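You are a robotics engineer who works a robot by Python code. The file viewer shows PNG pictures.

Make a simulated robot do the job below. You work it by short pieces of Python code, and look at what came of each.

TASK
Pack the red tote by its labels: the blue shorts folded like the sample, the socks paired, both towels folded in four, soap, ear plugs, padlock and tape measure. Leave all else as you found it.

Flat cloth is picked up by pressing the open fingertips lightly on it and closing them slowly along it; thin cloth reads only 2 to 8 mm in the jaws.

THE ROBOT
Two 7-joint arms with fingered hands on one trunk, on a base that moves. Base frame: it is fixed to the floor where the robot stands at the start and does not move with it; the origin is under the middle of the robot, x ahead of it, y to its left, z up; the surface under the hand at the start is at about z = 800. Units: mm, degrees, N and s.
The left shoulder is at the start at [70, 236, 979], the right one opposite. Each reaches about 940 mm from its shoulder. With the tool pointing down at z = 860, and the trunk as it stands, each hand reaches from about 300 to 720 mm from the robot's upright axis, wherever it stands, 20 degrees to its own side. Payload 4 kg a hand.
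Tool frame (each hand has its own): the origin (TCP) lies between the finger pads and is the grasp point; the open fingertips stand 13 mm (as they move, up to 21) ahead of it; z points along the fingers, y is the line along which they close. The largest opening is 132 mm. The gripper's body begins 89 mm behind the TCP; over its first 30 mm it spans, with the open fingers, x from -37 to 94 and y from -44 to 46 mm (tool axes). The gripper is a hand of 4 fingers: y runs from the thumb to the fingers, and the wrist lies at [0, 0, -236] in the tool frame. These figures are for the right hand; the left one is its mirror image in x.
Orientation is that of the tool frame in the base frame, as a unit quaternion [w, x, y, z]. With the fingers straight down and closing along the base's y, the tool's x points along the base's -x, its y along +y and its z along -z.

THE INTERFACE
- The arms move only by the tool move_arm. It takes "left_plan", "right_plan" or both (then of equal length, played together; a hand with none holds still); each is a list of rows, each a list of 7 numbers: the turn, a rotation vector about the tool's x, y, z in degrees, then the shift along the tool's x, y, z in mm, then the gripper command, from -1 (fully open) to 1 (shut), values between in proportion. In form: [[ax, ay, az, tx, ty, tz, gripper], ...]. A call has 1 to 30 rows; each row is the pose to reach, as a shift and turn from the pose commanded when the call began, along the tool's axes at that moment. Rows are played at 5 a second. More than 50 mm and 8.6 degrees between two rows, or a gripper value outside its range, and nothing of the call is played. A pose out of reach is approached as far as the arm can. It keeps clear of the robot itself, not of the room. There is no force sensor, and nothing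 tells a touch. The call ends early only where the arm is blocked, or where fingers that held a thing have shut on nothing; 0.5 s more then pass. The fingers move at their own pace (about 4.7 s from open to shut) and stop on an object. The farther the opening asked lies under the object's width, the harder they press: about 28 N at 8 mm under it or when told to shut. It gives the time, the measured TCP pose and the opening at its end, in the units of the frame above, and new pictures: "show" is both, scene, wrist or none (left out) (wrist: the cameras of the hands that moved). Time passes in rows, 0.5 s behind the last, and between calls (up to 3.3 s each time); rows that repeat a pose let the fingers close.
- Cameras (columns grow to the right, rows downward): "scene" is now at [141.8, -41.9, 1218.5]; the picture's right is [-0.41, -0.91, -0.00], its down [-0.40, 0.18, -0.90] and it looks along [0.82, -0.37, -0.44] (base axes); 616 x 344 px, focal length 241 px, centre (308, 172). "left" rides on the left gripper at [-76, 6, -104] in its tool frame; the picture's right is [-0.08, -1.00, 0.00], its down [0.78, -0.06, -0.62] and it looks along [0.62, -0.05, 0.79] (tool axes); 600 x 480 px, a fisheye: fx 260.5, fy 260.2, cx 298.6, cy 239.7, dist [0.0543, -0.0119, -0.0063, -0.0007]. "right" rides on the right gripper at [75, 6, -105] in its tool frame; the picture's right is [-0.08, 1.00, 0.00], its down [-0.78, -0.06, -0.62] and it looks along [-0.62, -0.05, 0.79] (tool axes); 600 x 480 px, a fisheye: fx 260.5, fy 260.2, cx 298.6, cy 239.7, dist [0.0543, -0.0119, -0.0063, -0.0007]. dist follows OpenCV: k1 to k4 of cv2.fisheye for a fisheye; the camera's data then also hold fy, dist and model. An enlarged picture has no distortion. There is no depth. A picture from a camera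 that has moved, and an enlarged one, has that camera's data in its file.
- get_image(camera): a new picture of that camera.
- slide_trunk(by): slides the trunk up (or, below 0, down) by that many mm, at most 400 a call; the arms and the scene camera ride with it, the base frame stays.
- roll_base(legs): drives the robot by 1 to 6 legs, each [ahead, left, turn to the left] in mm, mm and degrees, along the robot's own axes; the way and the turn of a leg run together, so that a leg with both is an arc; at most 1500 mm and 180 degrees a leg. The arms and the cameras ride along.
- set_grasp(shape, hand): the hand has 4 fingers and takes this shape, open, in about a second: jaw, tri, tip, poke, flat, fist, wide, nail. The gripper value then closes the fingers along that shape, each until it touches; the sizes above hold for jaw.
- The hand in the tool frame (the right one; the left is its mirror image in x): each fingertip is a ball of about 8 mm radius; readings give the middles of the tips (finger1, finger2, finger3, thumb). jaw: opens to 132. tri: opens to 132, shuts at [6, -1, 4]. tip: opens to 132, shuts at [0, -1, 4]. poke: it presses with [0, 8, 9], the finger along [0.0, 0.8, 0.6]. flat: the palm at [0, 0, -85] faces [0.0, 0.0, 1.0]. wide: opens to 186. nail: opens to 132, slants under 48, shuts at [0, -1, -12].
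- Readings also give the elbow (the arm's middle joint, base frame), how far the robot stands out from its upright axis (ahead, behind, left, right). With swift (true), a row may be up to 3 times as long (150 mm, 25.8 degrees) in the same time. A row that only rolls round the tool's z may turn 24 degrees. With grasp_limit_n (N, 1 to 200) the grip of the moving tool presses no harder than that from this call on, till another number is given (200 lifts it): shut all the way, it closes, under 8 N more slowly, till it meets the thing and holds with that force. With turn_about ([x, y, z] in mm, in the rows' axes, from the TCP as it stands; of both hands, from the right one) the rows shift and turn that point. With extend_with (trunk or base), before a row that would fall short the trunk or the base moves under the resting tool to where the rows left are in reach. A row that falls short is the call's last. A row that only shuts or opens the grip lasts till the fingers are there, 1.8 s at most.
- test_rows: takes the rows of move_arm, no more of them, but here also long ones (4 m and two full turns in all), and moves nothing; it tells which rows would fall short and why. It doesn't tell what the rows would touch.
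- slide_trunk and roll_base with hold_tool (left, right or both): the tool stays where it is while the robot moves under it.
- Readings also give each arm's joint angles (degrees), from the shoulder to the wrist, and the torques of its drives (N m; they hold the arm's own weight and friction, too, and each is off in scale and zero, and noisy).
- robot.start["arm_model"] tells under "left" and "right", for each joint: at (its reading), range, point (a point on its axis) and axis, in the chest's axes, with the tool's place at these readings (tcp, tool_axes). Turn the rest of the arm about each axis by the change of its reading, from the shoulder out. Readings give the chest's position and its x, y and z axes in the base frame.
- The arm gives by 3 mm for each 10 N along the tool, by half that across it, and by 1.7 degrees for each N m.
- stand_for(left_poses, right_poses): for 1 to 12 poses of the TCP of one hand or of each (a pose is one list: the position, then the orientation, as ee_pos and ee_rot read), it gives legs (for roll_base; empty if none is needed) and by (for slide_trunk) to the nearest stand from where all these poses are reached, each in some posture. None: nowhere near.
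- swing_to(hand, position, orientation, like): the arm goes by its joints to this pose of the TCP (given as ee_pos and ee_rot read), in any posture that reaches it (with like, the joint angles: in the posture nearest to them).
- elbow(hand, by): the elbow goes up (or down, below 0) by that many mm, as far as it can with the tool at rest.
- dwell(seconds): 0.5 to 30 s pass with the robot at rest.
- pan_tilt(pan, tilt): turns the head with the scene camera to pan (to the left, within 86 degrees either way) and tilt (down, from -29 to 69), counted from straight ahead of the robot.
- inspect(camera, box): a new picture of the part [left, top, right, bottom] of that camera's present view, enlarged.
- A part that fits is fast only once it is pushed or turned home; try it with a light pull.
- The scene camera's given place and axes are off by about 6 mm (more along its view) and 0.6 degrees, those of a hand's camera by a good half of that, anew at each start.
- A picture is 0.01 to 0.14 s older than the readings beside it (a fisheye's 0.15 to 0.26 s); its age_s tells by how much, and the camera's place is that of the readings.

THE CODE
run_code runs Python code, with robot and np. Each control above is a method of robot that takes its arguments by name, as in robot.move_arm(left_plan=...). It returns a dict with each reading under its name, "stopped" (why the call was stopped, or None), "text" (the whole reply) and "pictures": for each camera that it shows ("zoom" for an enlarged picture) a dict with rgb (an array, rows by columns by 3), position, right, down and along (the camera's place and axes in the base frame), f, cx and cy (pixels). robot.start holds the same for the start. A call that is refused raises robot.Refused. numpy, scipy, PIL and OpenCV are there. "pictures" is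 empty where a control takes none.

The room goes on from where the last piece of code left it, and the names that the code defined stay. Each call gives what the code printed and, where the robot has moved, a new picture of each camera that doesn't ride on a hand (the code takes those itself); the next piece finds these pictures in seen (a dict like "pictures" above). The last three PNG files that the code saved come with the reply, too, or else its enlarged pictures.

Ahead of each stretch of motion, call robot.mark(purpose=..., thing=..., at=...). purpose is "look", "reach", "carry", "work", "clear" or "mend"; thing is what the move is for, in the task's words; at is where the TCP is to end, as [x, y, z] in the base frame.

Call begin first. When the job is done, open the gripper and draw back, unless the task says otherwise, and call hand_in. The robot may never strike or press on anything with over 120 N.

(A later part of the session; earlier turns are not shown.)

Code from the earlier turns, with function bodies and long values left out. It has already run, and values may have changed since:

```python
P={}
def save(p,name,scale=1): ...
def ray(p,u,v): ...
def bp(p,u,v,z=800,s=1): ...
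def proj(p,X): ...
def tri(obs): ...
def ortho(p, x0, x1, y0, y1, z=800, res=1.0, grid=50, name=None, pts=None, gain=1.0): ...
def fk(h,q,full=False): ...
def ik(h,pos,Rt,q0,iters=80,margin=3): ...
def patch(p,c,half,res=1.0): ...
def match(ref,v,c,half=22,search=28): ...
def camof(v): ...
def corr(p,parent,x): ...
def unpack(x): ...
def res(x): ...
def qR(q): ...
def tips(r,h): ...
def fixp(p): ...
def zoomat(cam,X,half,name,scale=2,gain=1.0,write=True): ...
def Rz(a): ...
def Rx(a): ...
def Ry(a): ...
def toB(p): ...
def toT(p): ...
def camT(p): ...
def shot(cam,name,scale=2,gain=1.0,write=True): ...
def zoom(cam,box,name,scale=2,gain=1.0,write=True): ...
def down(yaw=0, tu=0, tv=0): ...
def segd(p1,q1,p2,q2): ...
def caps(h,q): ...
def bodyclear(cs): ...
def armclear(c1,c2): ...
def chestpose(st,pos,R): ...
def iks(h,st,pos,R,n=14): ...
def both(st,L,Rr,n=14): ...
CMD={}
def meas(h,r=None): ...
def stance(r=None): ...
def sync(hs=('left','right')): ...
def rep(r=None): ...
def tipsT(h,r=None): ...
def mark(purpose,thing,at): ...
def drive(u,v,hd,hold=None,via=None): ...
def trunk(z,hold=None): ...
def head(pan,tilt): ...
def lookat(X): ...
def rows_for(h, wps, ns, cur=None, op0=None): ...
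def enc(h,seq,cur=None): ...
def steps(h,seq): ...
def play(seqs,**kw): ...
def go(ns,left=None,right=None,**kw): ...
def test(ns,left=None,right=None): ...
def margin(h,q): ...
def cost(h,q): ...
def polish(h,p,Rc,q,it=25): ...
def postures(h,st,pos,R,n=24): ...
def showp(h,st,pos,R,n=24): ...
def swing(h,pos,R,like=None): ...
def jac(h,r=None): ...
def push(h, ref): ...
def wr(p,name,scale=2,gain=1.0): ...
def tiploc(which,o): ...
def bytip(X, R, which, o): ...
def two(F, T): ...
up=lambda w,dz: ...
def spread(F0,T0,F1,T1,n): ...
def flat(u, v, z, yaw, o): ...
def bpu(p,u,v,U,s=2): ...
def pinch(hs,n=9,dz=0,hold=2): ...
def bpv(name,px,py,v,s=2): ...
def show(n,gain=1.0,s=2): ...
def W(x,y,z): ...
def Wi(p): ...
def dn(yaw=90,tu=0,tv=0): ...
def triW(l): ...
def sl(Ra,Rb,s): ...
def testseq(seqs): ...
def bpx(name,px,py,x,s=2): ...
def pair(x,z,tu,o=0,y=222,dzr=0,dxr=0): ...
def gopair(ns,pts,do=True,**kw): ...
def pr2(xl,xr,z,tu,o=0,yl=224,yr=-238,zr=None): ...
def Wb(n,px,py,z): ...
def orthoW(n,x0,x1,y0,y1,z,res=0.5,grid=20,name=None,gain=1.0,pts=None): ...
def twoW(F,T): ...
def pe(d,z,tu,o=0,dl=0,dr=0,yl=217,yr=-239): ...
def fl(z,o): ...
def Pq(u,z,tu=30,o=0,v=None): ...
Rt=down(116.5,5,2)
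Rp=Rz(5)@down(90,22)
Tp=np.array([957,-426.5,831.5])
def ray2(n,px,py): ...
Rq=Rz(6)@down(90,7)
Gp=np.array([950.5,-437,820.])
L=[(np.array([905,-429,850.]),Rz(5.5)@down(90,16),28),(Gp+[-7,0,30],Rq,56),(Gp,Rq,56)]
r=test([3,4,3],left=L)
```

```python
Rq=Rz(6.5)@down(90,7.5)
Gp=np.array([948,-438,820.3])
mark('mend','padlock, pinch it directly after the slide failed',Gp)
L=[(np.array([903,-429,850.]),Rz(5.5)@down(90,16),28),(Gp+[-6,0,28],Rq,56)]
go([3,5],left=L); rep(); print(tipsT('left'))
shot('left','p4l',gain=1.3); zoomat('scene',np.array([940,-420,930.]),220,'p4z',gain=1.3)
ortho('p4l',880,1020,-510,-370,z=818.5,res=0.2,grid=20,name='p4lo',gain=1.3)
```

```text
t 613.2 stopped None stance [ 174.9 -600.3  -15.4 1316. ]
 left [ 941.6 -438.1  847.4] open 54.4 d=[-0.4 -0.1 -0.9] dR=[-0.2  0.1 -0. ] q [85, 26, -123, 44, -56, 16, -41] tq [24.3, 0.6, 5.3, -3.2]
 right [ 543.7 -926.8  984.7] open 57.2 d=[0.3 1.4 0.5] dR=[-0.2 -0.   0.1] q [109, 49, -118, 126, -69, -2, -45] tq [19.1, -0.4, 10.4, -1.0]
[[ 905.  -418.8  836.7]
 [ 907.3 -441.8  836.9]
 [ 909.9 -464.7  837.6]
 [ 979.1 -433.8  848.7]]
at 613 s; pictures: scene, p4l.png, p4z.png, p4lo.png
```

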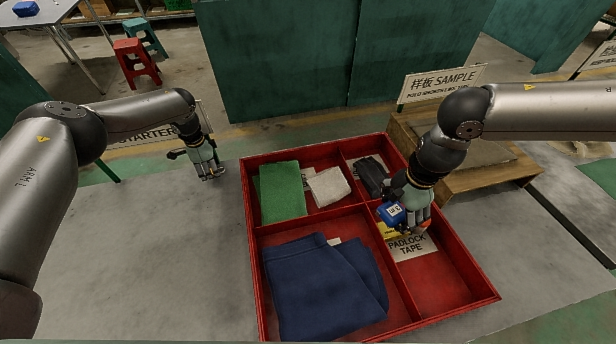

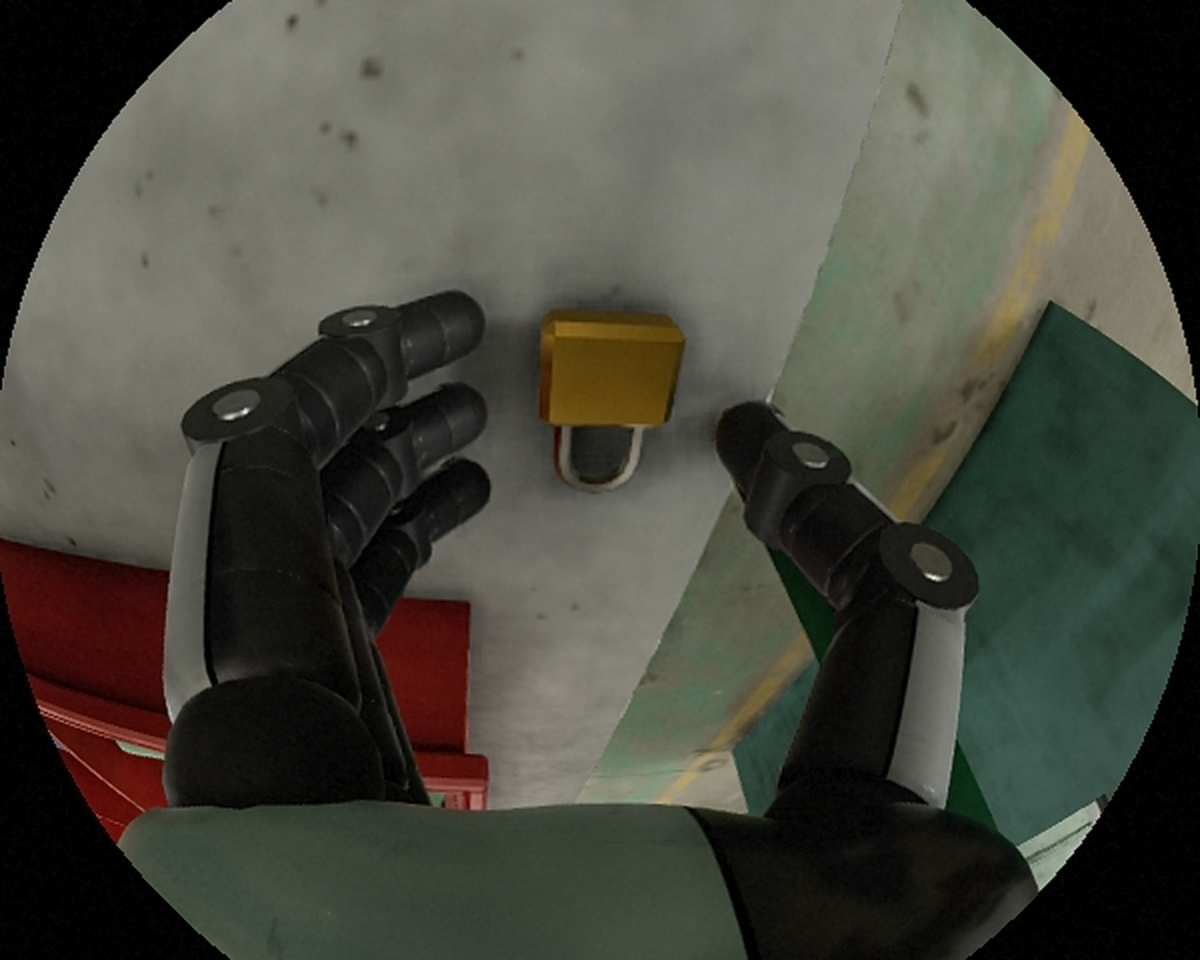

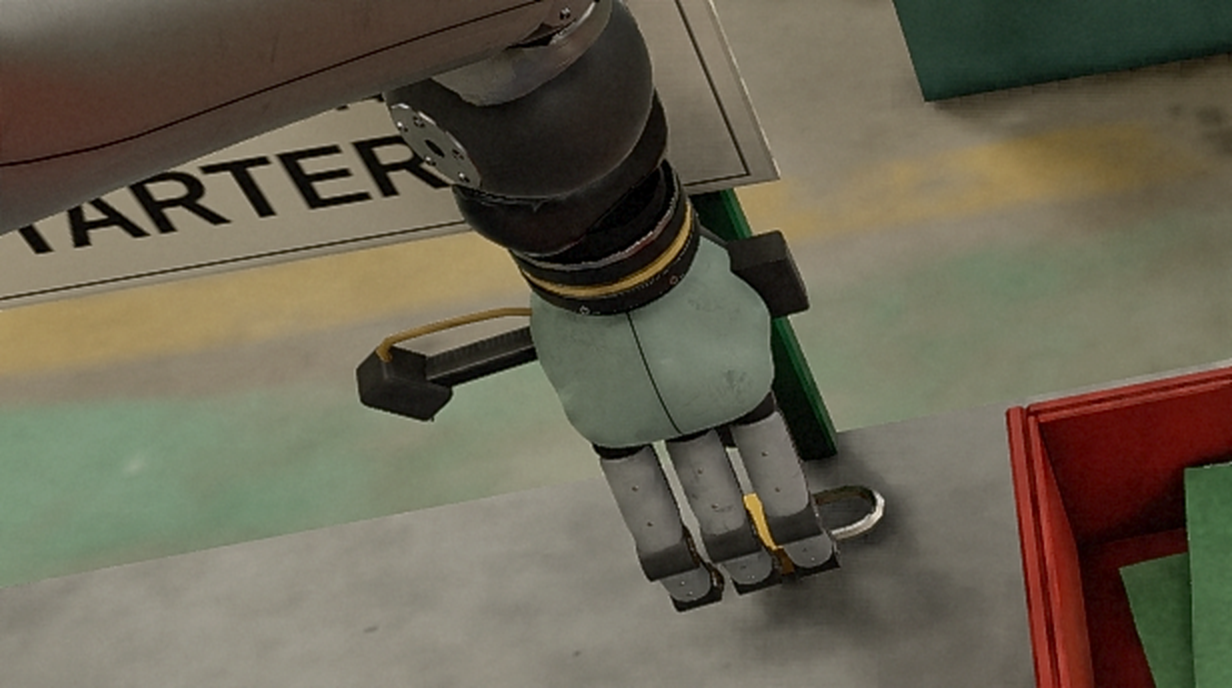

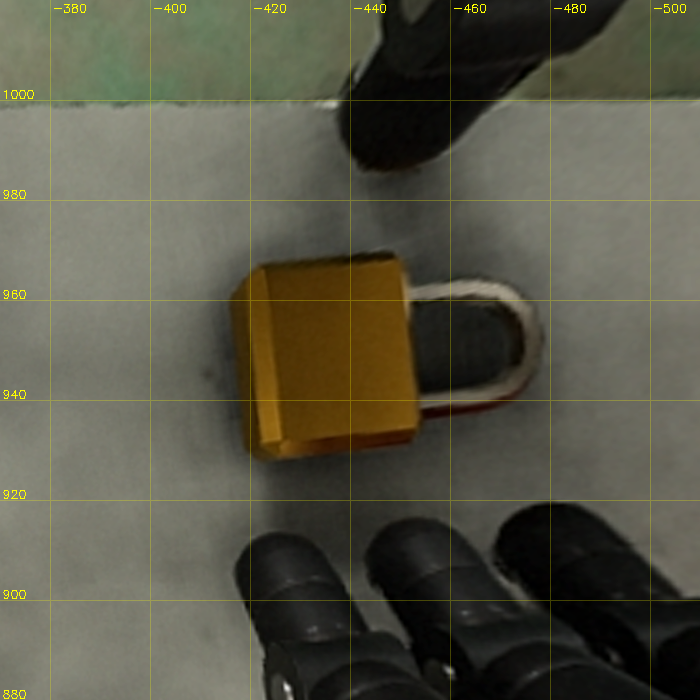

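```python
Gp=np.array([948.8,-438,820.6]); Rq=Rz(5.5)@down(90,7.5)
go([4,4,3],left=[(Gp,Rq,54),(Gp+[0,0,-0.6],Rq,38),(Gp+[0,0,-0.6],Rq,29)],grasp_limit_n=14); rep(); print(tipsT('left'))
shot('left','p5l',gain=1.3); zoomat('scene',np.array([940,-420,900.]),200,'p5z',gain=1.3)
```

```text
t 616.4 stopped None stance [ 174.9 -600.3  -15.4 1316.1]
 left [ 949.5 -438.6  820.6] open 34.0 d=[ 0.7 -0.6  0.6] dR=[-0.3  0.1  0.1] q [81, 21, -126, 34, -53, 20, -44] tq [22.4, 0.7, 3.7, -3.4]
 right [ 543.4 -927.   984.8] open 57.2 d=[0.1 1.2 0.6] dR=[-0.2 -0.   0.2] q [109, 49, -118, 126, -69, -2, -45] tq [19.9, -0.7, 10.8, -1.2]
[[ 928.5 -417.6  814. ]
 [ 922.7 -440.5  812.4]
 [ 929.6 -463.1  812.5]
 [ 974.  -436.2  821. ]]
at 616 s; pictures: scene, p5l.png, p5z.png
```

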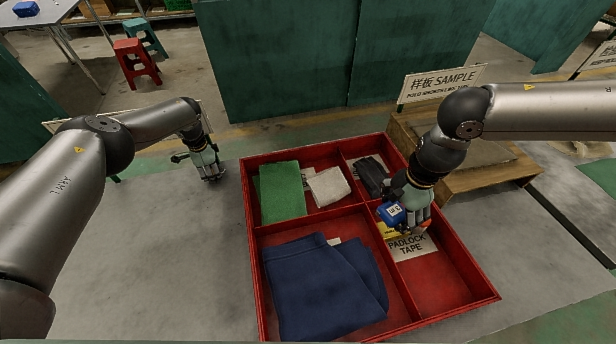

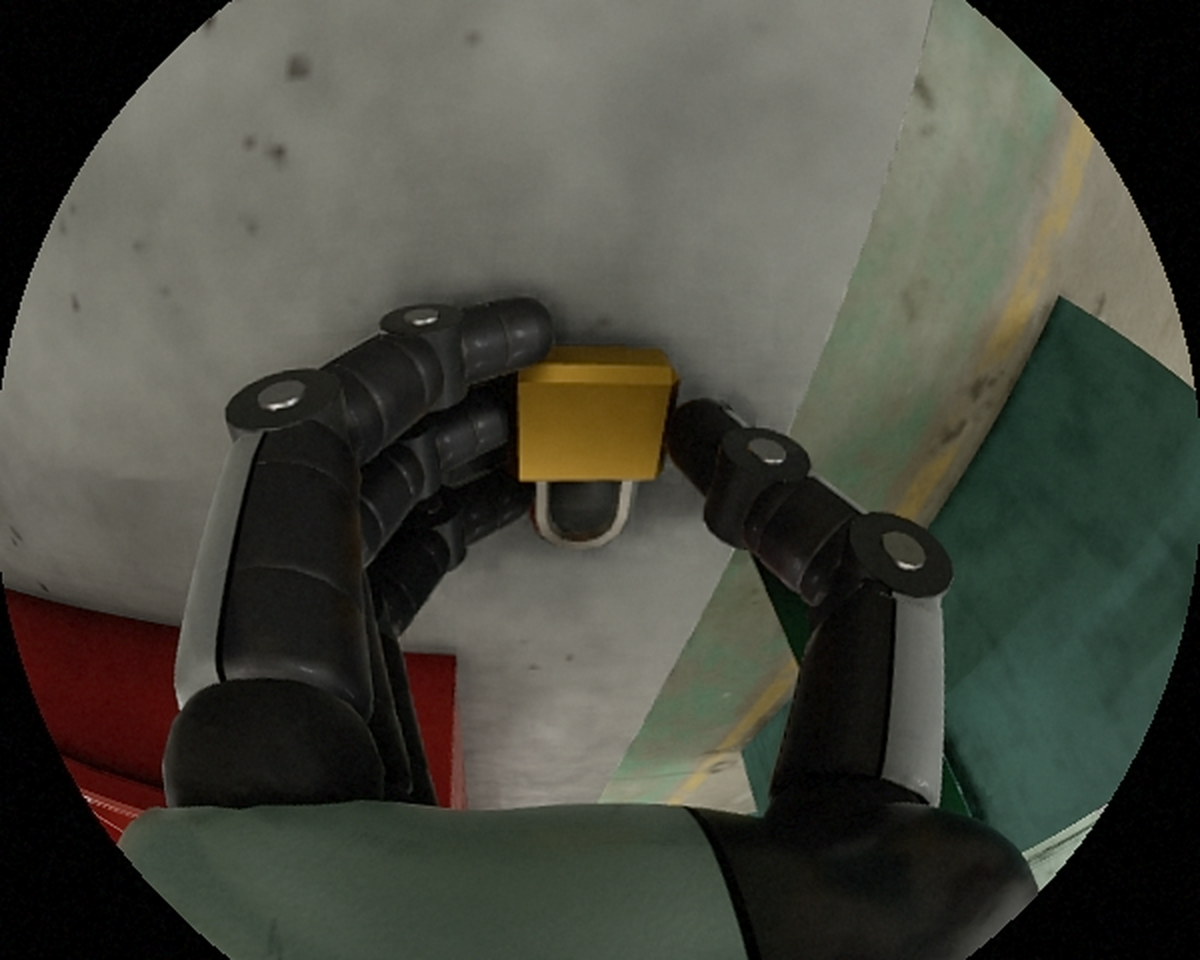

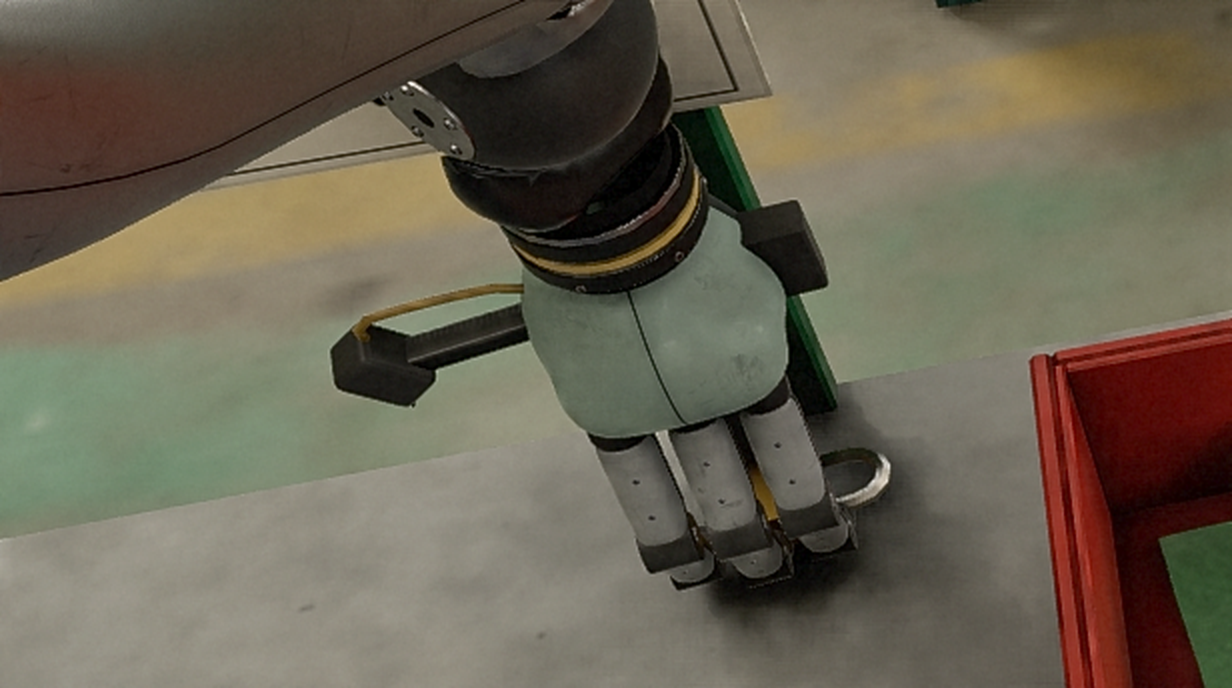

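```python
mark('carry','padlock',np.array([410,-962,824.]))
go([2,4],left=[(Gp+[-6,0,5],Rq,29),(Gp+[-50,0,14],Rq,29)],grasp_limit_n=14); rep(); print(tipsT('left'))
shot('left','p6l',gain=1.3); zoomat('scene',np.array([900,-430,850.]),130,'p6z',gain=1.3)
```

```text
t 618.1 stopped None stance [ 174.9 -600.3  -15.4 1316. ]
 left [ 898.7 -437.6  834.2] open 32.4 d=[-0.1  0.4 -0.4] dR=[-0.2 -0.2  0.1] q [86, 34, -120, 61, -55, 6, -37] tq [22.5, 0.0, 7.0, -2.2]
 right [ 543.7 -926.6  984.9] open 57.2 d=[0.3 1.6 0.7] dR=[-0.2 -0.   0.1] q [109, 49, -118, 126, -69, -2, -45] tq [19.0, -1.3, 11.1, -1.2]
[[ 877.8 -416.5  827.6]
 [ 871.3 -440.5  824.7]
 [ 878.8 -462.   826. ]
 [ 922.8 -435.4  834.9]]
at 618 s; pictures: scene, p6l.png, p6z.png
```

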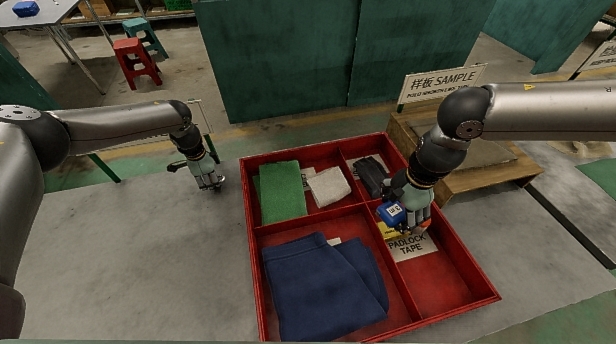

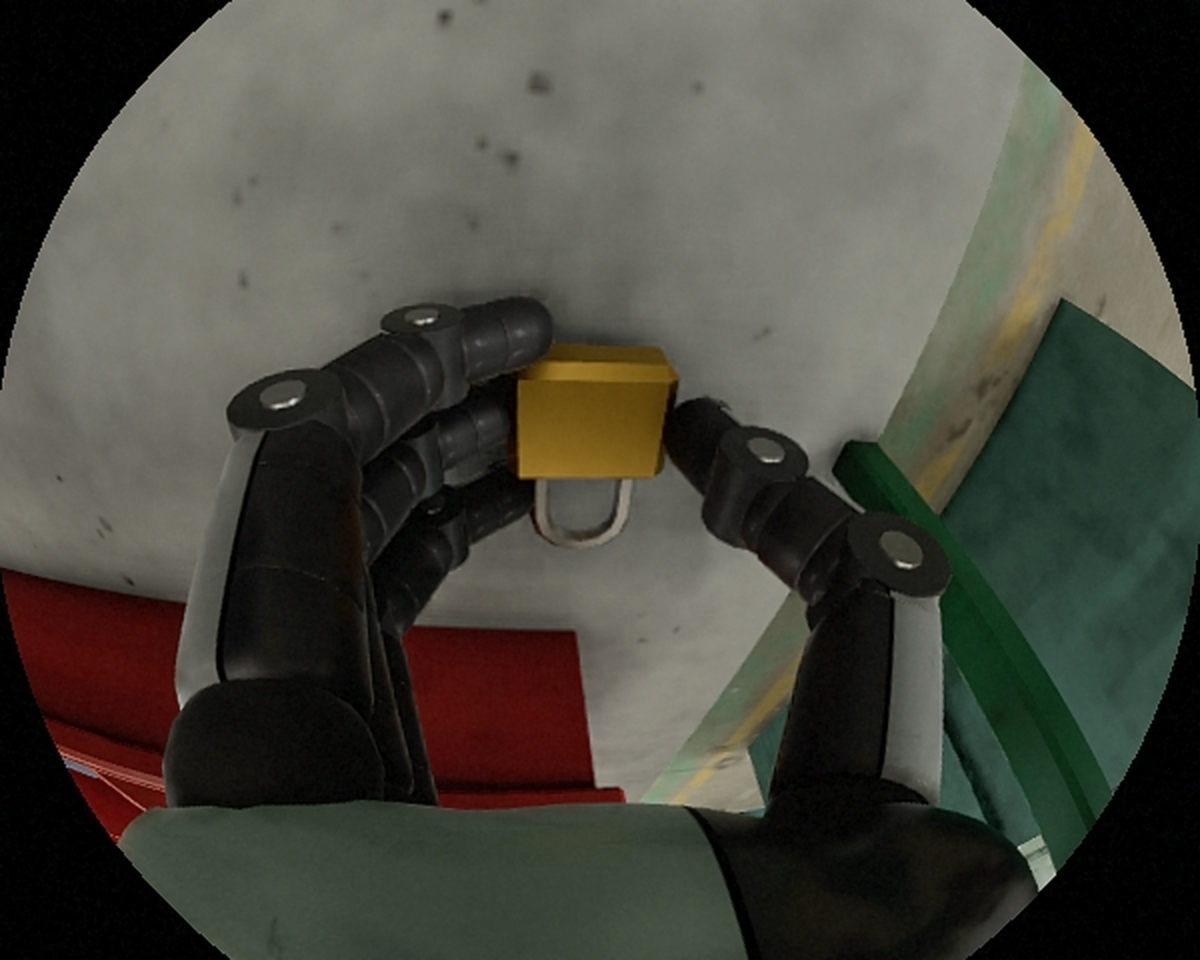

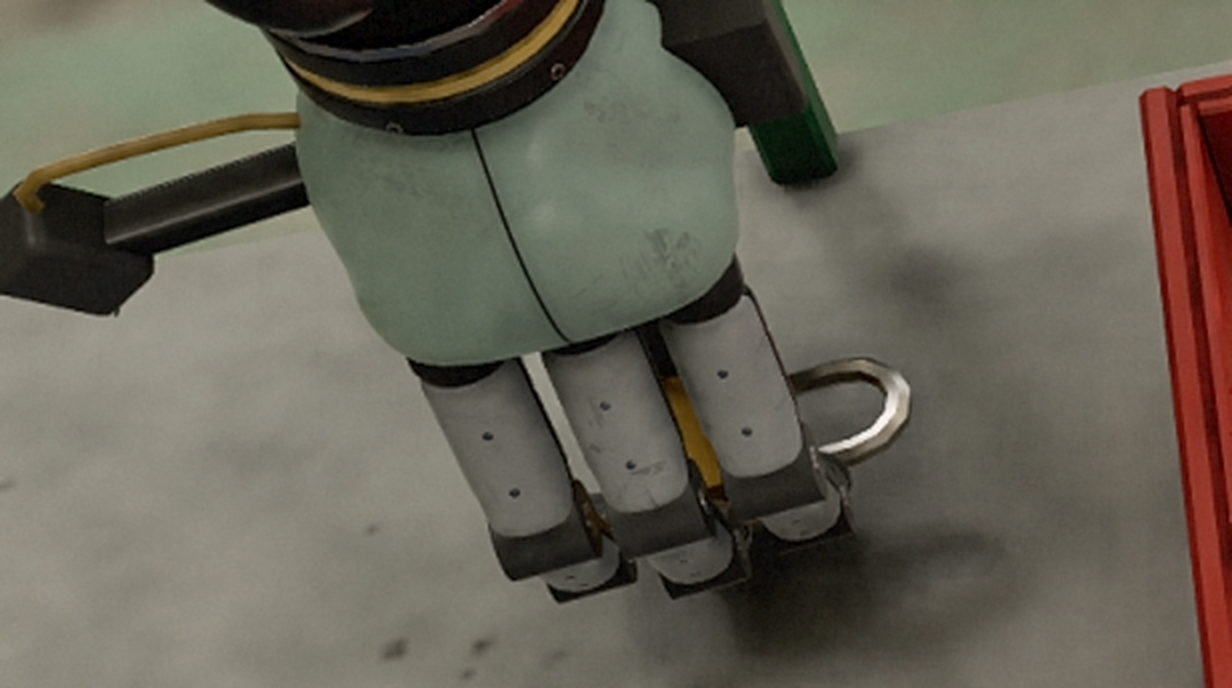

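```python
import cv2
def shiftof(a,b,box=(262,182,338,242)):
    x0,y0,x1,y1=box
    A=P[a]['rgb'].astype(np.float32); B=P[b]['rgb'].astype(np.float32)
    def cen(I):
        s=I[150:290,240:360]; m=(s[...,0]>1.5*s[...,2]+12)&(s[...,1]>1.2*s[...,2]+5)
        yy,xx=np.nonzero(m); return np.round([xx.mean(),yy.mean(),m.sum()],1)
    return cen(A),cen(B)
shot('left','p7l',gain=1.3,write=False); print(shiftof('p5l','p6l'),shiftof('p6l','p7l'))
Rqc=Rz(9)@Rq
L=[(np.array([865,-445,890.]),Rq,29),(np.array([770,-520,950.]),Rz(4)@Rq,29),(np.array([630,-610,955.]),Rqc,29)]
r=test([4,5,6],left=L); print(r['text'][:60])
a,b=shiftof('p6l','p7l')
if 'short' not in r['text'] and np.abs(a[:2]-b[:2]).max()<1.5:
    go([4,5,6],left=L,grasp_limit_n=14); rep(); print(tipsT('left'))
    shot('left','p8l',gain=1.3); print(shiftof('p6l','p8l'))
```

```text
(array([  56.4,   57.1, 4971. ]), array([  56.1,   56.2, 4954. ])) (array([  56.1,   56.2, 4954. ]), array([  56.2,   56.2, 4958. ]))
left max step [30.6  1.1]
every row is in reach
left fingertips at the last pose, as now bent (base frame): [[650.0, -543.0, 948.0], [650.0, -567.0, 945.0], [663.0, -587.0, 947.0], [699.0, -550.0, 955.0]]
every row is in reach
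left fingertips at the last pose, as n
t 622.2 stopped None stance [ 174.9 -600.3  -15.4 1317.3]
 left [ 629.9 -609.9  956. ] open 32.8 d=[-0.1  0.1  1. ] dR=[-0.   0.  -0.1] q [103, 24, -115, 120, -71, -6, 33] tq [18.0, 0.1, 8.6, -0.1]
 right [ 543.8 -927.2  984.7] open 56.8 d=[0.5 1.  0.5] dR=[-0.2 -0.   0.2] q [109, 49, -118, 126, -69, -2, -45] tq [20.4, -0.4, 10.8, -0.8]
[[ 605.9 -592.3  949.5]
 [ 603.2 -617.   946.5]
 [ 614.  -637.1  947.7]
 [ 653.3 -604.1  956.6]]
(array([  56.1,   56.2, 4954. ]), array([  55.7,   60.7, 5010. ]))
at 622 s; pictures: scene, p8l.png
```

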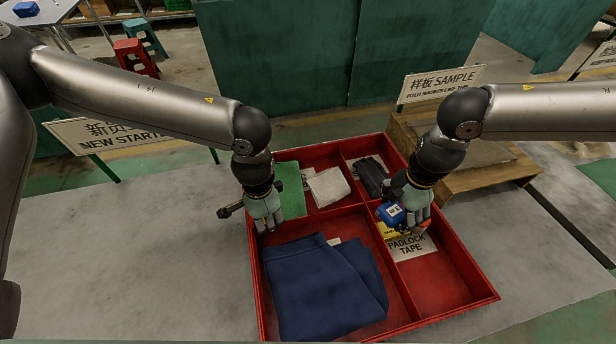

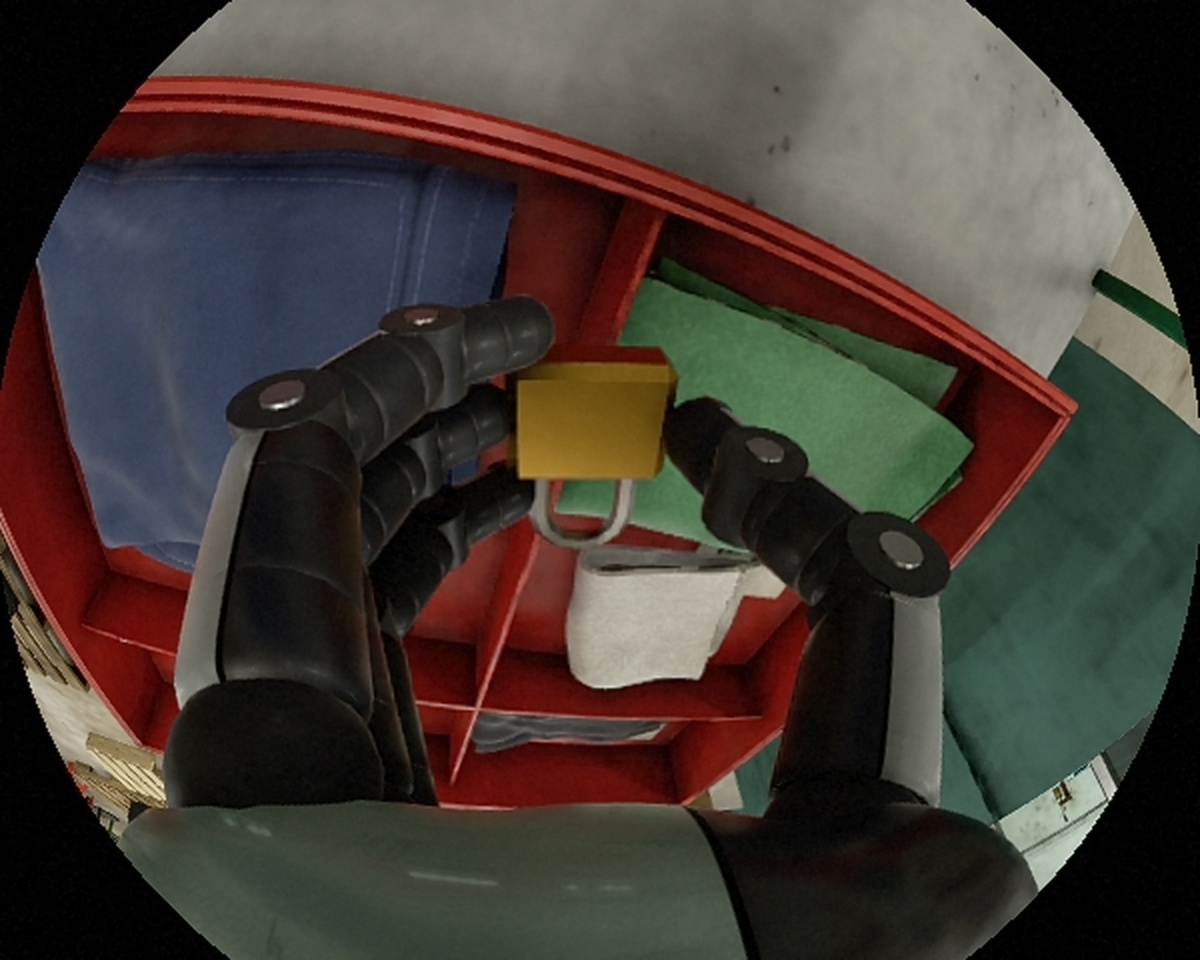

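```python
Pp=np.array([425,-966,824.]); Rpp=Rz(-5.5)@Rq
mark('carry','padlock',Pp)
drive(105,-760,-30); sync(); rep()
L=[(np.array([455,-945,935.]),Rpp,29),(Pp+[-2,0,55],Rpp,29)]
r=test([4,4,4],left=L+[(Pp,Rpp,29)]); print(r['text'][:60])
if 'short' not in r['text']:
    go([4,4],left=L,grasp_limit_n=14); rep()
    shot('left','p9l',gain=1.4)
    ortho('p9l',290,620,-1130,-890,z=805,res=0.45,grid=20,name='p9lo',gain=1.4)
```

```text
t 624.3 stopped None stance [ 102.  -760.3  -29.7 1317.2]
 left [ 543.6 -885.5  955.5] open 31.2 d=[0. 0. 0.] dR=[0. 0. 0.] q [103, 24, -115, 120, -71, -6, 33] tq [18.5, 0.8, 7.6, -0.8]
 right [  380.3 -1171.1   984.4] open 56.8 d=[0. 0. 0.] dR=[0. 0. 0.] q [109, 49, -118, 126, -69, -2, -45] tq [20.0, -1.4, 10.8, -1.1]
left max step [33.9  0.1]
every row is in reach
left fingertips at the last pose, as now bent (base frame): [[477.0, -907.0, 816.0], [472.0, -931.0, 815.0], [479.0, -953.0, 816.0], [525.0, -927.0, 823.0]]
every row is in reach
left fingertips at the last pose, as n
t 626.5 stopped None stance [ 102.1 -760.2  -29.7 1316.3]
 left [ 422.7 -965.4  879. ] open 31.6 d=[-0.3  0.6 -0. ] dR=[-0.   0.1 -0.1] q [94, -2, -118, 110, -68, -10, 50] tq [17.6, 0.6, 7.9, 0.7]
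 right [  381.2 -1170.3   984.5] open 56.8 d=[0.9 0.8 0.1] dR=[-0.  -0.   0.1] q [109, 49, -118, 126, -69, -2, -45] tq [19.5, -1.0, 10.6, -1.0]
at 627 s; pictures: scene, p9l.png, p9lo.png
```

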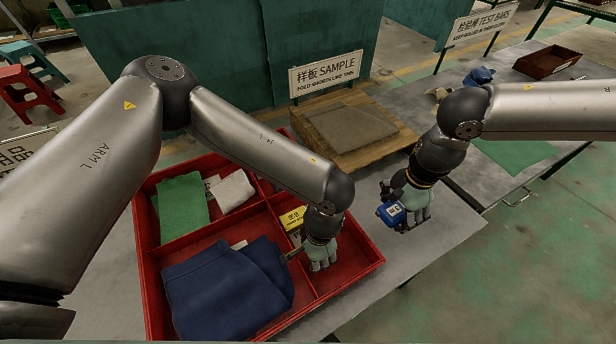

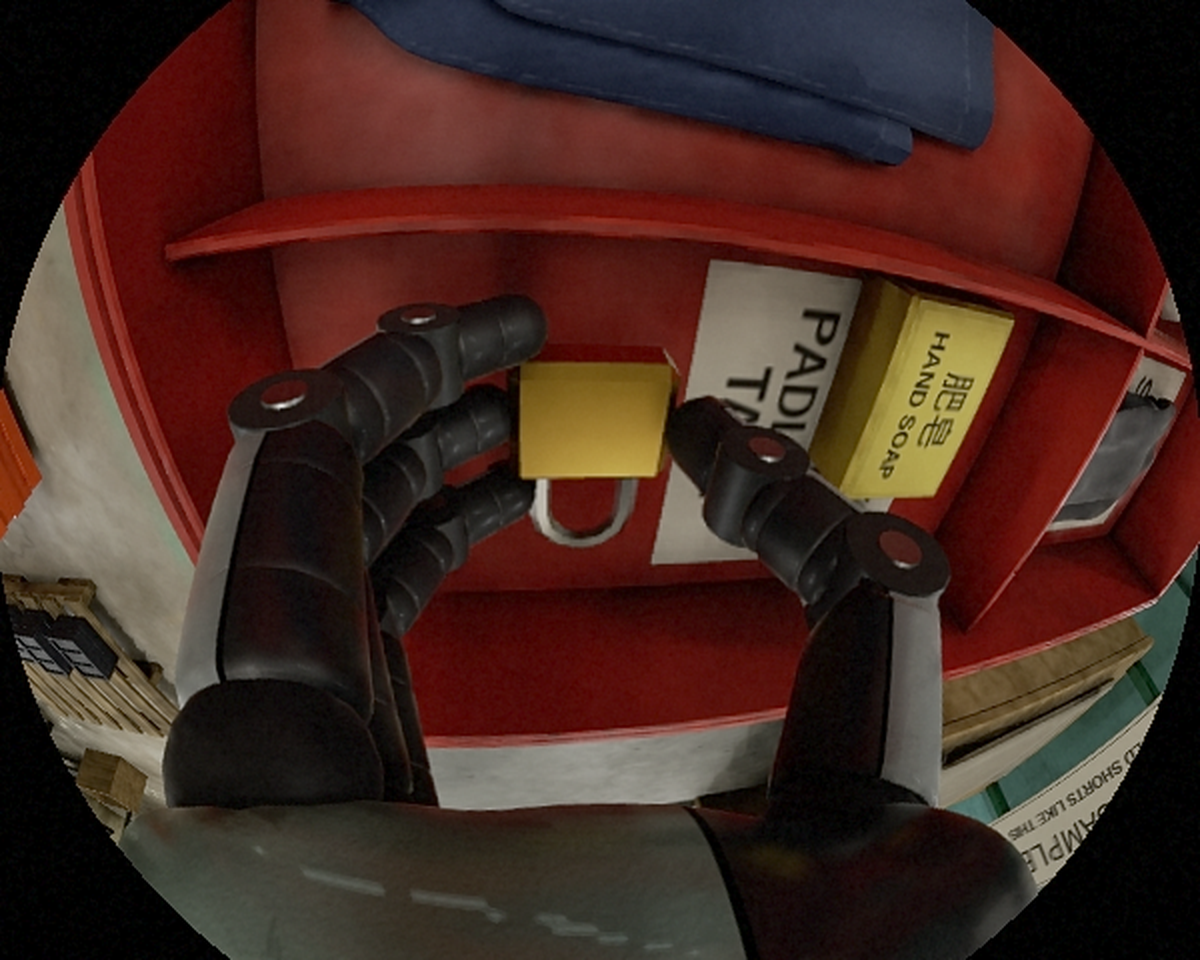

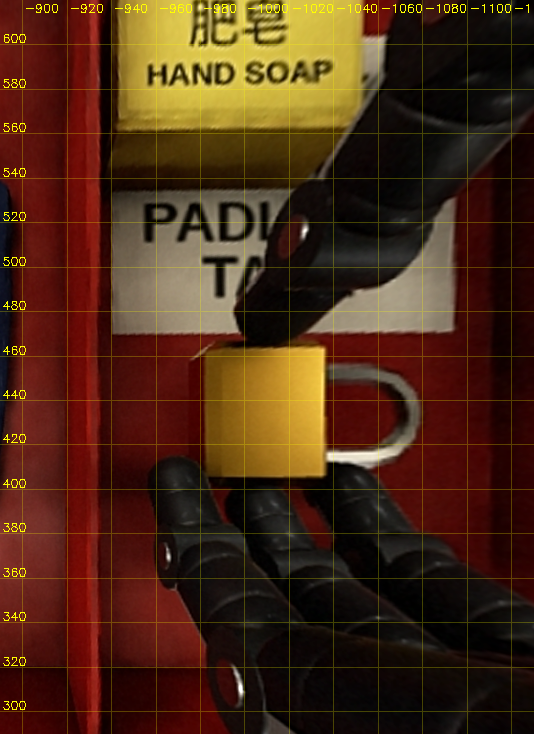

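```python
Pp=np.array([425,-968.5,824.5])
go([3,2],left=[(Pp+[0,0,8],Rpp,29),(Pp,Rpp,29)],grasp_limit_n=14); rep(); print(tipsT('left'))
shot('left','p10l',gain=1.4)
```

```text
t 627.9 stopped None stance [ 102.1 -760.2  -29.7 1316.3]
 left [ 425.3 -967.9  824.7] open 31.6 d=[0.3 0.6 0.2] dR=[-0.   0.1 -0.1] q [88, -3, -123, 104, -64, -15, 45] tq [17.4, -0.3, 7.6, 1.0]
 right [  381.1 -1170.4   984.4] open 57.0 d=[0.9 0.7 0. ] dR=[-0.  -0.   0.1] q [109, 49, -118, 126, -69, -2, -45] tq [19.6, -0.9, 10.4, -1.1]
[[ 404.9 -945.3  816.7]
 [ 398.4 -967.7  815.4]
 [ 403.  -990.2  816.5]
 [ 450.4 -968.1  823.2]]
at 628 s; pictures: scene, p10l.png
```

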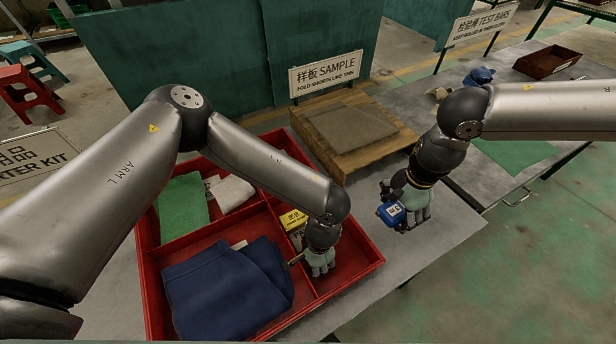

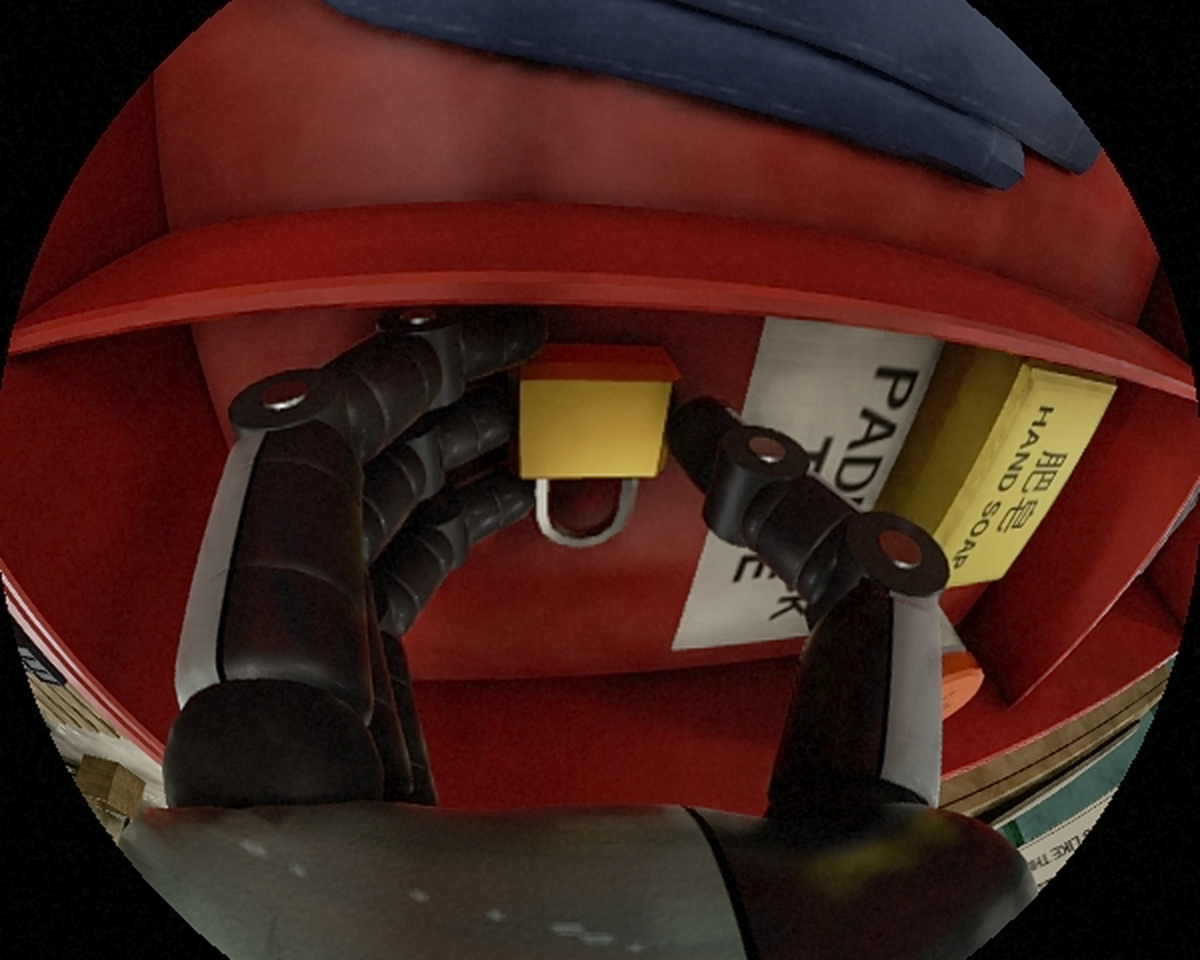

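```python
mark('clear','padlock',np.array([590,-790,1010.]))
go([1,3],left=[(Pp+[0,0,-1],Rpp,29),(Pp+[0,0,0.5],Rpp,54)])
Pt=np.array([422,-1060,827.5]); Rtp=Rz(-26.5)@Rt
pr,Rr0=CMD['right']
L=[(Pp+[-3,0,72],Rpp,58),(np.array([470,-900,965.]),Rz(-8)@Rpp,70),(np.array([575,-770,1010.]),down(64,8),90)]
Rr=[(pr,Rr0,46),(np.array([392,-1145,975.]),sl(Rr0,Rtp,0.5),46),(Pt+[-2,0,72],Rtp,46)]
ns=[3,4,6]
r=test(ns,left=L,right=Rr); print(r['text'][:50])
if 'short' not in r['text']:
    mark('carry','tape measure',Pt)
    go(ns,left=L,right=Rr); rep()
    shot('right','t4r',gain=1.4)
    ortho('t4r',300,620,-1140,-900,z=885,res=0.45,grid=20,name='t4rp',gain=1.4)
    zoomat('scene',np.array([450,-1010,830.]),170,'t4z',gain=1.4)
```

```text
left max step [31.9  3.6]
right max step [26.2  0.1]
every row is in reach
left fingertips at the last pose, as now bent (base frame): [[612.0, -687.0, 1001.0], [596.0, -706.0, 999.0], [594.0, -730.0, 999.0], [668.0, -734.0, 1010.0]]
right fingertips at the last pose, as now bent (base frame): [[468.0, -1049.0, 891.0], [466.0, -1026.0, 891.0], [463.0, -1003.0, 890.0], [539.0, -1020.0, 900.0]]
every row is in reach
left fingertips at the last 
t 633.1 stopped None stance [ 102.1 -760.2  -29.7 1317.5]
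 left [ 575.9 -768.4 1009.2] open 88.4 d=[ 0.9  1.6 -0.8] dR=[-0.   0.2  0.1] q [117, 45, -122, 135, -72, -2, -1] tq [13.7, -3.1, 7.4, -1.4]
 right [  420.5 -1058.2   899.5] open 57.0 d=[ 0.5  1.8 -0. ] dR=[0.1 0.1 0.3] q [95, 27, -117, 119, -64, -13, -31] tq [22.6, 1.7, 10.7, 0.4]
at 633 s; pictures: scene, t4r.png, t4rp.png, t4z.png
```

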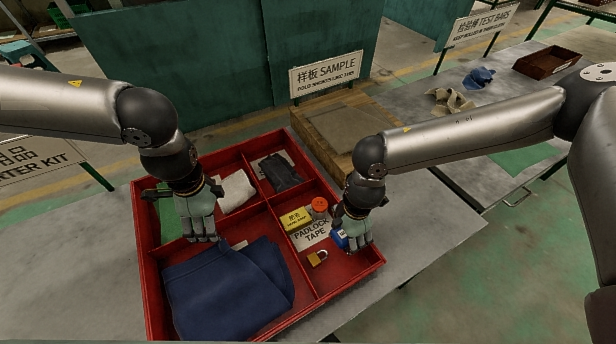

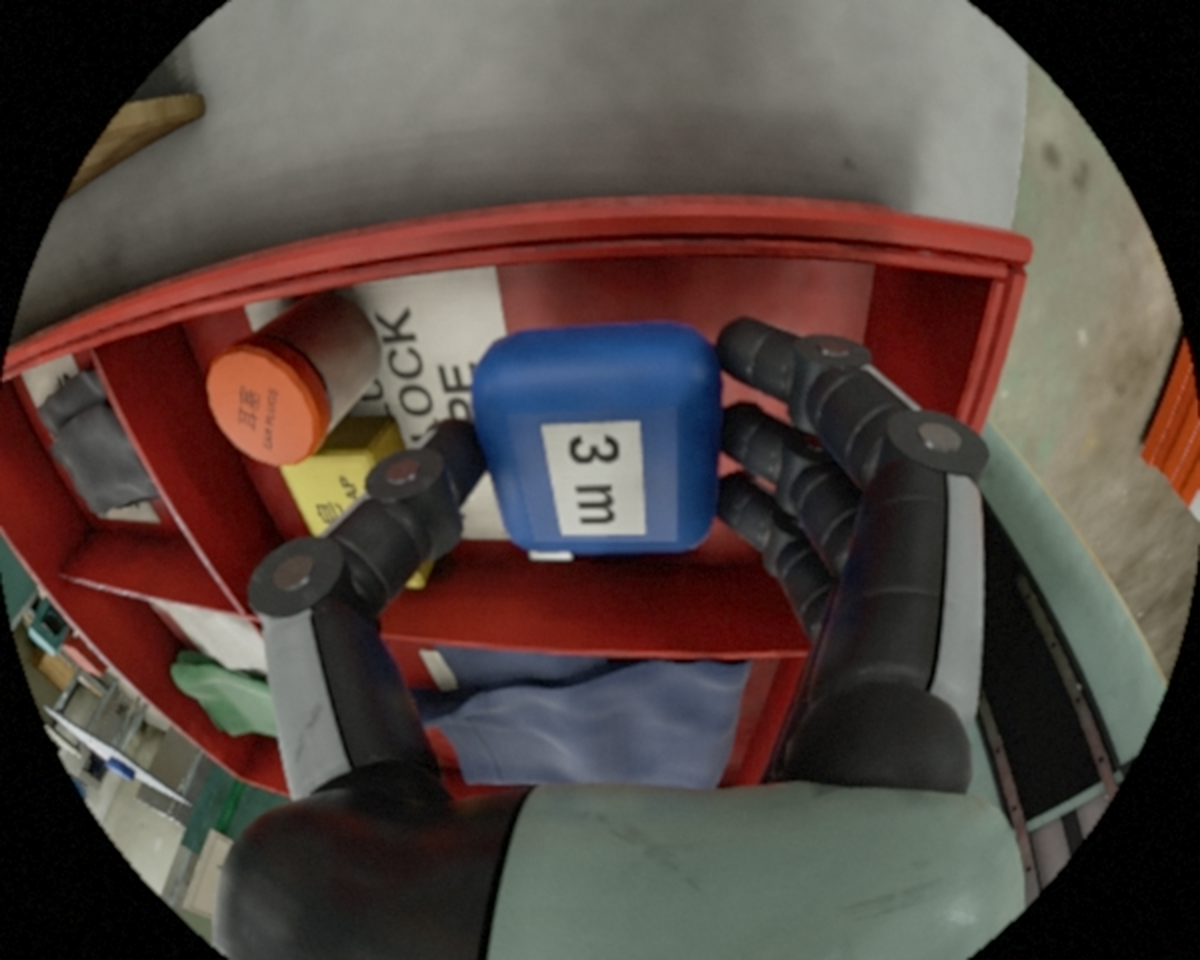

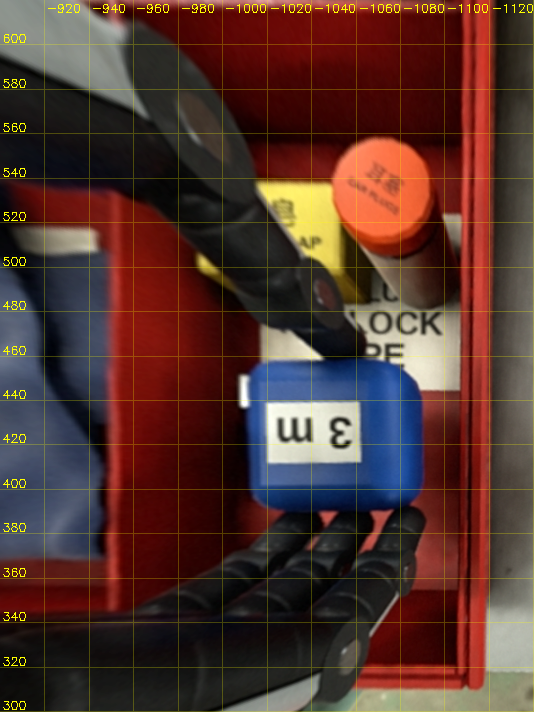

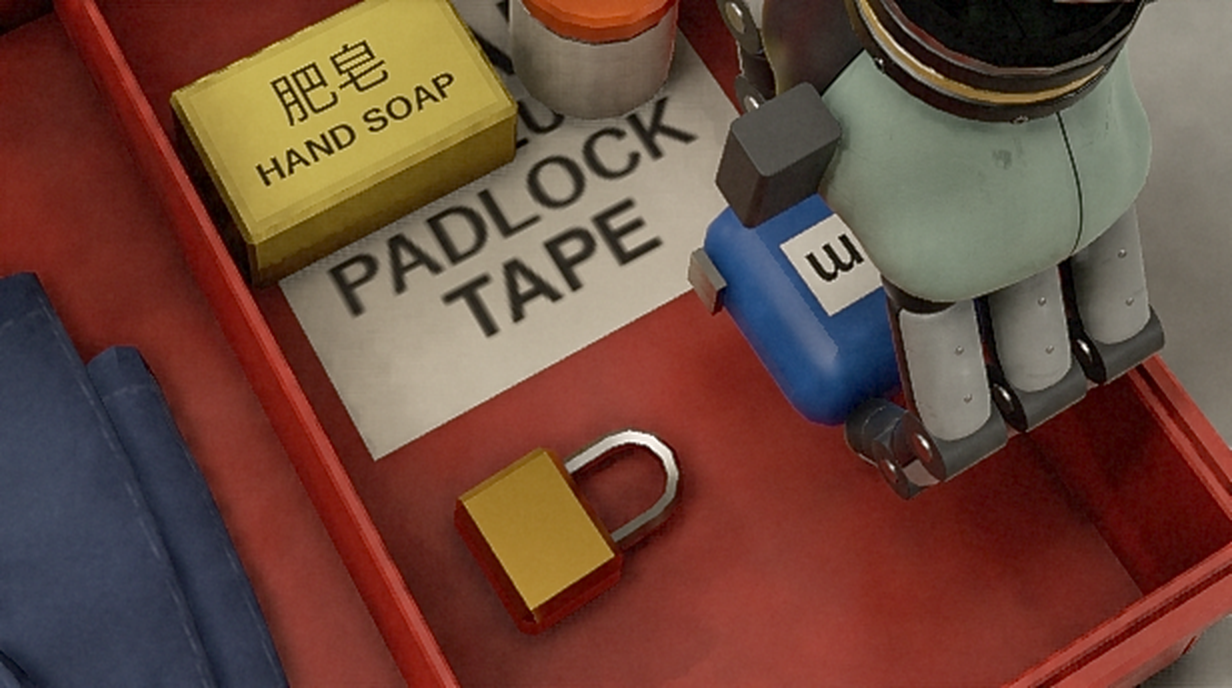

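```python
Pt=np.array([422,-1061.5,827.5])
go([4,2],right=[(Pt+[0,0,9],Rtp,46),(Pt,Rtp,46)]); rep(); print(tipsT('right'))
zoomat('scene',np.array([450,-1010,830.]),170,'t5z',gain=1.4)
```

```text
t 634.5 stopped None stance [ 102.1 -760.2  -29.7 1318. ]
 left [ 575.8 -767.9 1009.3] open 88.4 d=[ 0.8  2.1 -0.7] dR=[-0.1  0.3  0.1] q [117, 45, -122, 135, -72, -2, -1] tq [13.4, -2.8, 7.0, -1.5]
 right [  422.6 -1059.6   829.5] open 57.0 d=[0.6 1.9 2. ] dR=[0.1 0.2 0.2] q [87, 25, -121, 111, -57, -18, -37] tq [19.4, 0.7, 8.2, 0.3]
[[  386.5 -1082.3   820.7]
 [  386.  -1060.4   821. ]
 [  384.9 -1036.9   820.8]
 [  459.2 -1059.4   830.1]]
at 635 s; pictures: scene, t5z.png
```

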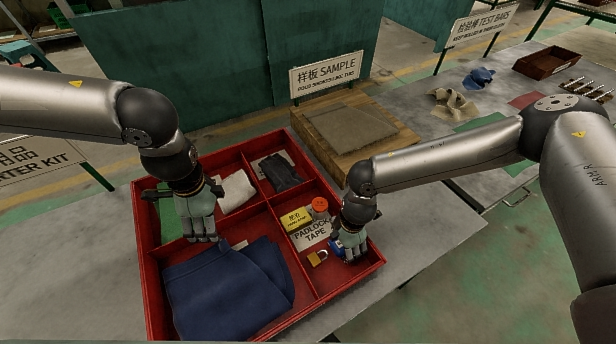

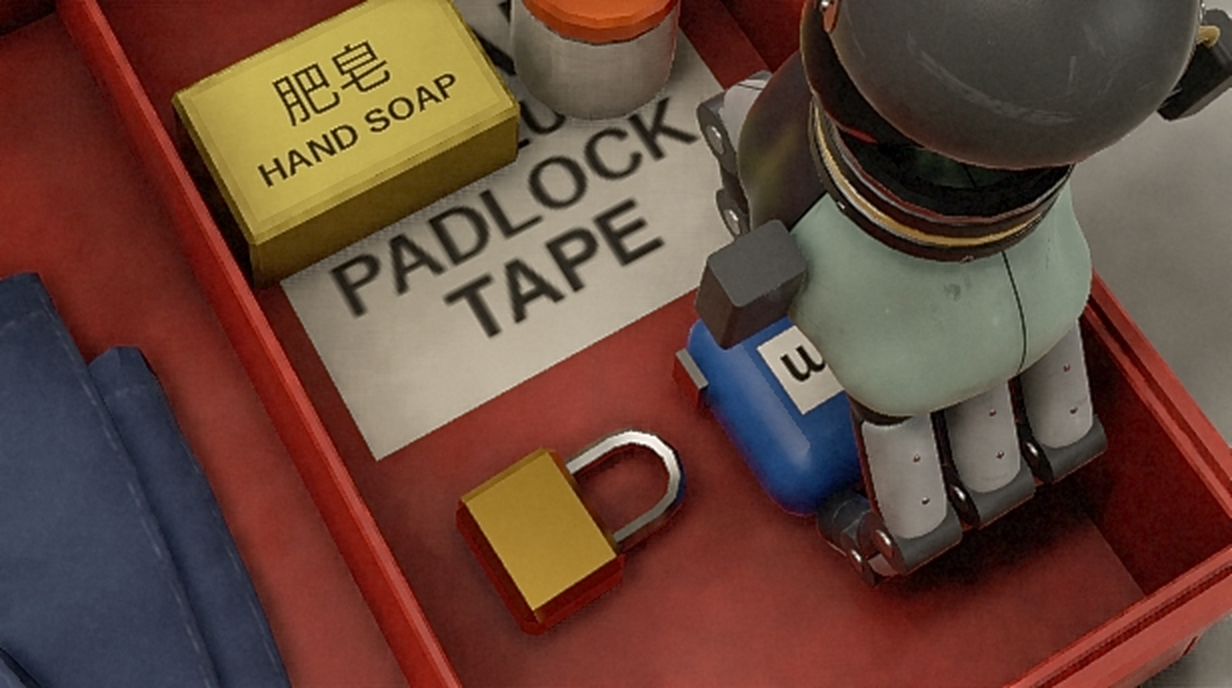

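```python
mark('clear','tape measure; hands away from the packed tote',np.array([360,-1210,1030.]))
go([4],right=[(Pt+[0,0,2.5],Rtp,80)])
pl,Rl=CMD['left']
Rr=[(Pt+[-3,0,75],Rtp,84),(np.array([395,-1120,990.]),down(80,5),100),(np.array([355,-1215,1030.]),down(66,5),120)]
L=[(pl+[0,10,3],Rl,92),(np.array([585,-660,1025.]),down(62,8),105),(np.array([600,-520,1035.]),down(60,8),120)]
ns=[3,4,5]
r=test(ns,left=L,right=Rr); print(r['text'][:50])
if 'short' not in r['text']:
    go(ns,left=L,right=Rr); rep()
    shot('scene','f1',write=False)
    zoomat('scene',np.array([600,-830,820.]),480,'f1z',gain=1.4)
    ortho('f1z',280,960,-1140,-520,z=815,res=0.7,grid=50,name='f1o')
    shot('left','f1l',gain=1.3)
```

```text
left max step [31.3  0.7]
right max step [30.1  3.3]
left hand would fall short: row 10, 11, 12 (row 10: joint 3, 4, 5 at its end (1 is at the shoulder); short by 29.0 mm and 0.0 degrees; another posture of the arm reaches the last pose; with extend_with the robot looks for a place from which the rows are in reach)
left fingertips at the last pose, as now bent (base frame): [[604.0, -427.0, 1024.0], [593.0, -447.0, 1021.0], [583.0, -468.0, 1021.0], [689.0, -493.0, 1036.0]]
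right fingertips at the last pose, as now bent (base frame): [[398.0, -1188.0, 1020.0], [406.0, -1167.0, 1021.0], [413.0, -1145.0, 1021.0], [496.0, -1199.0, 1030.0]]
left hand would fall short: row 10, 11, 12 (row 10
at 638 s; pictures: scene
```

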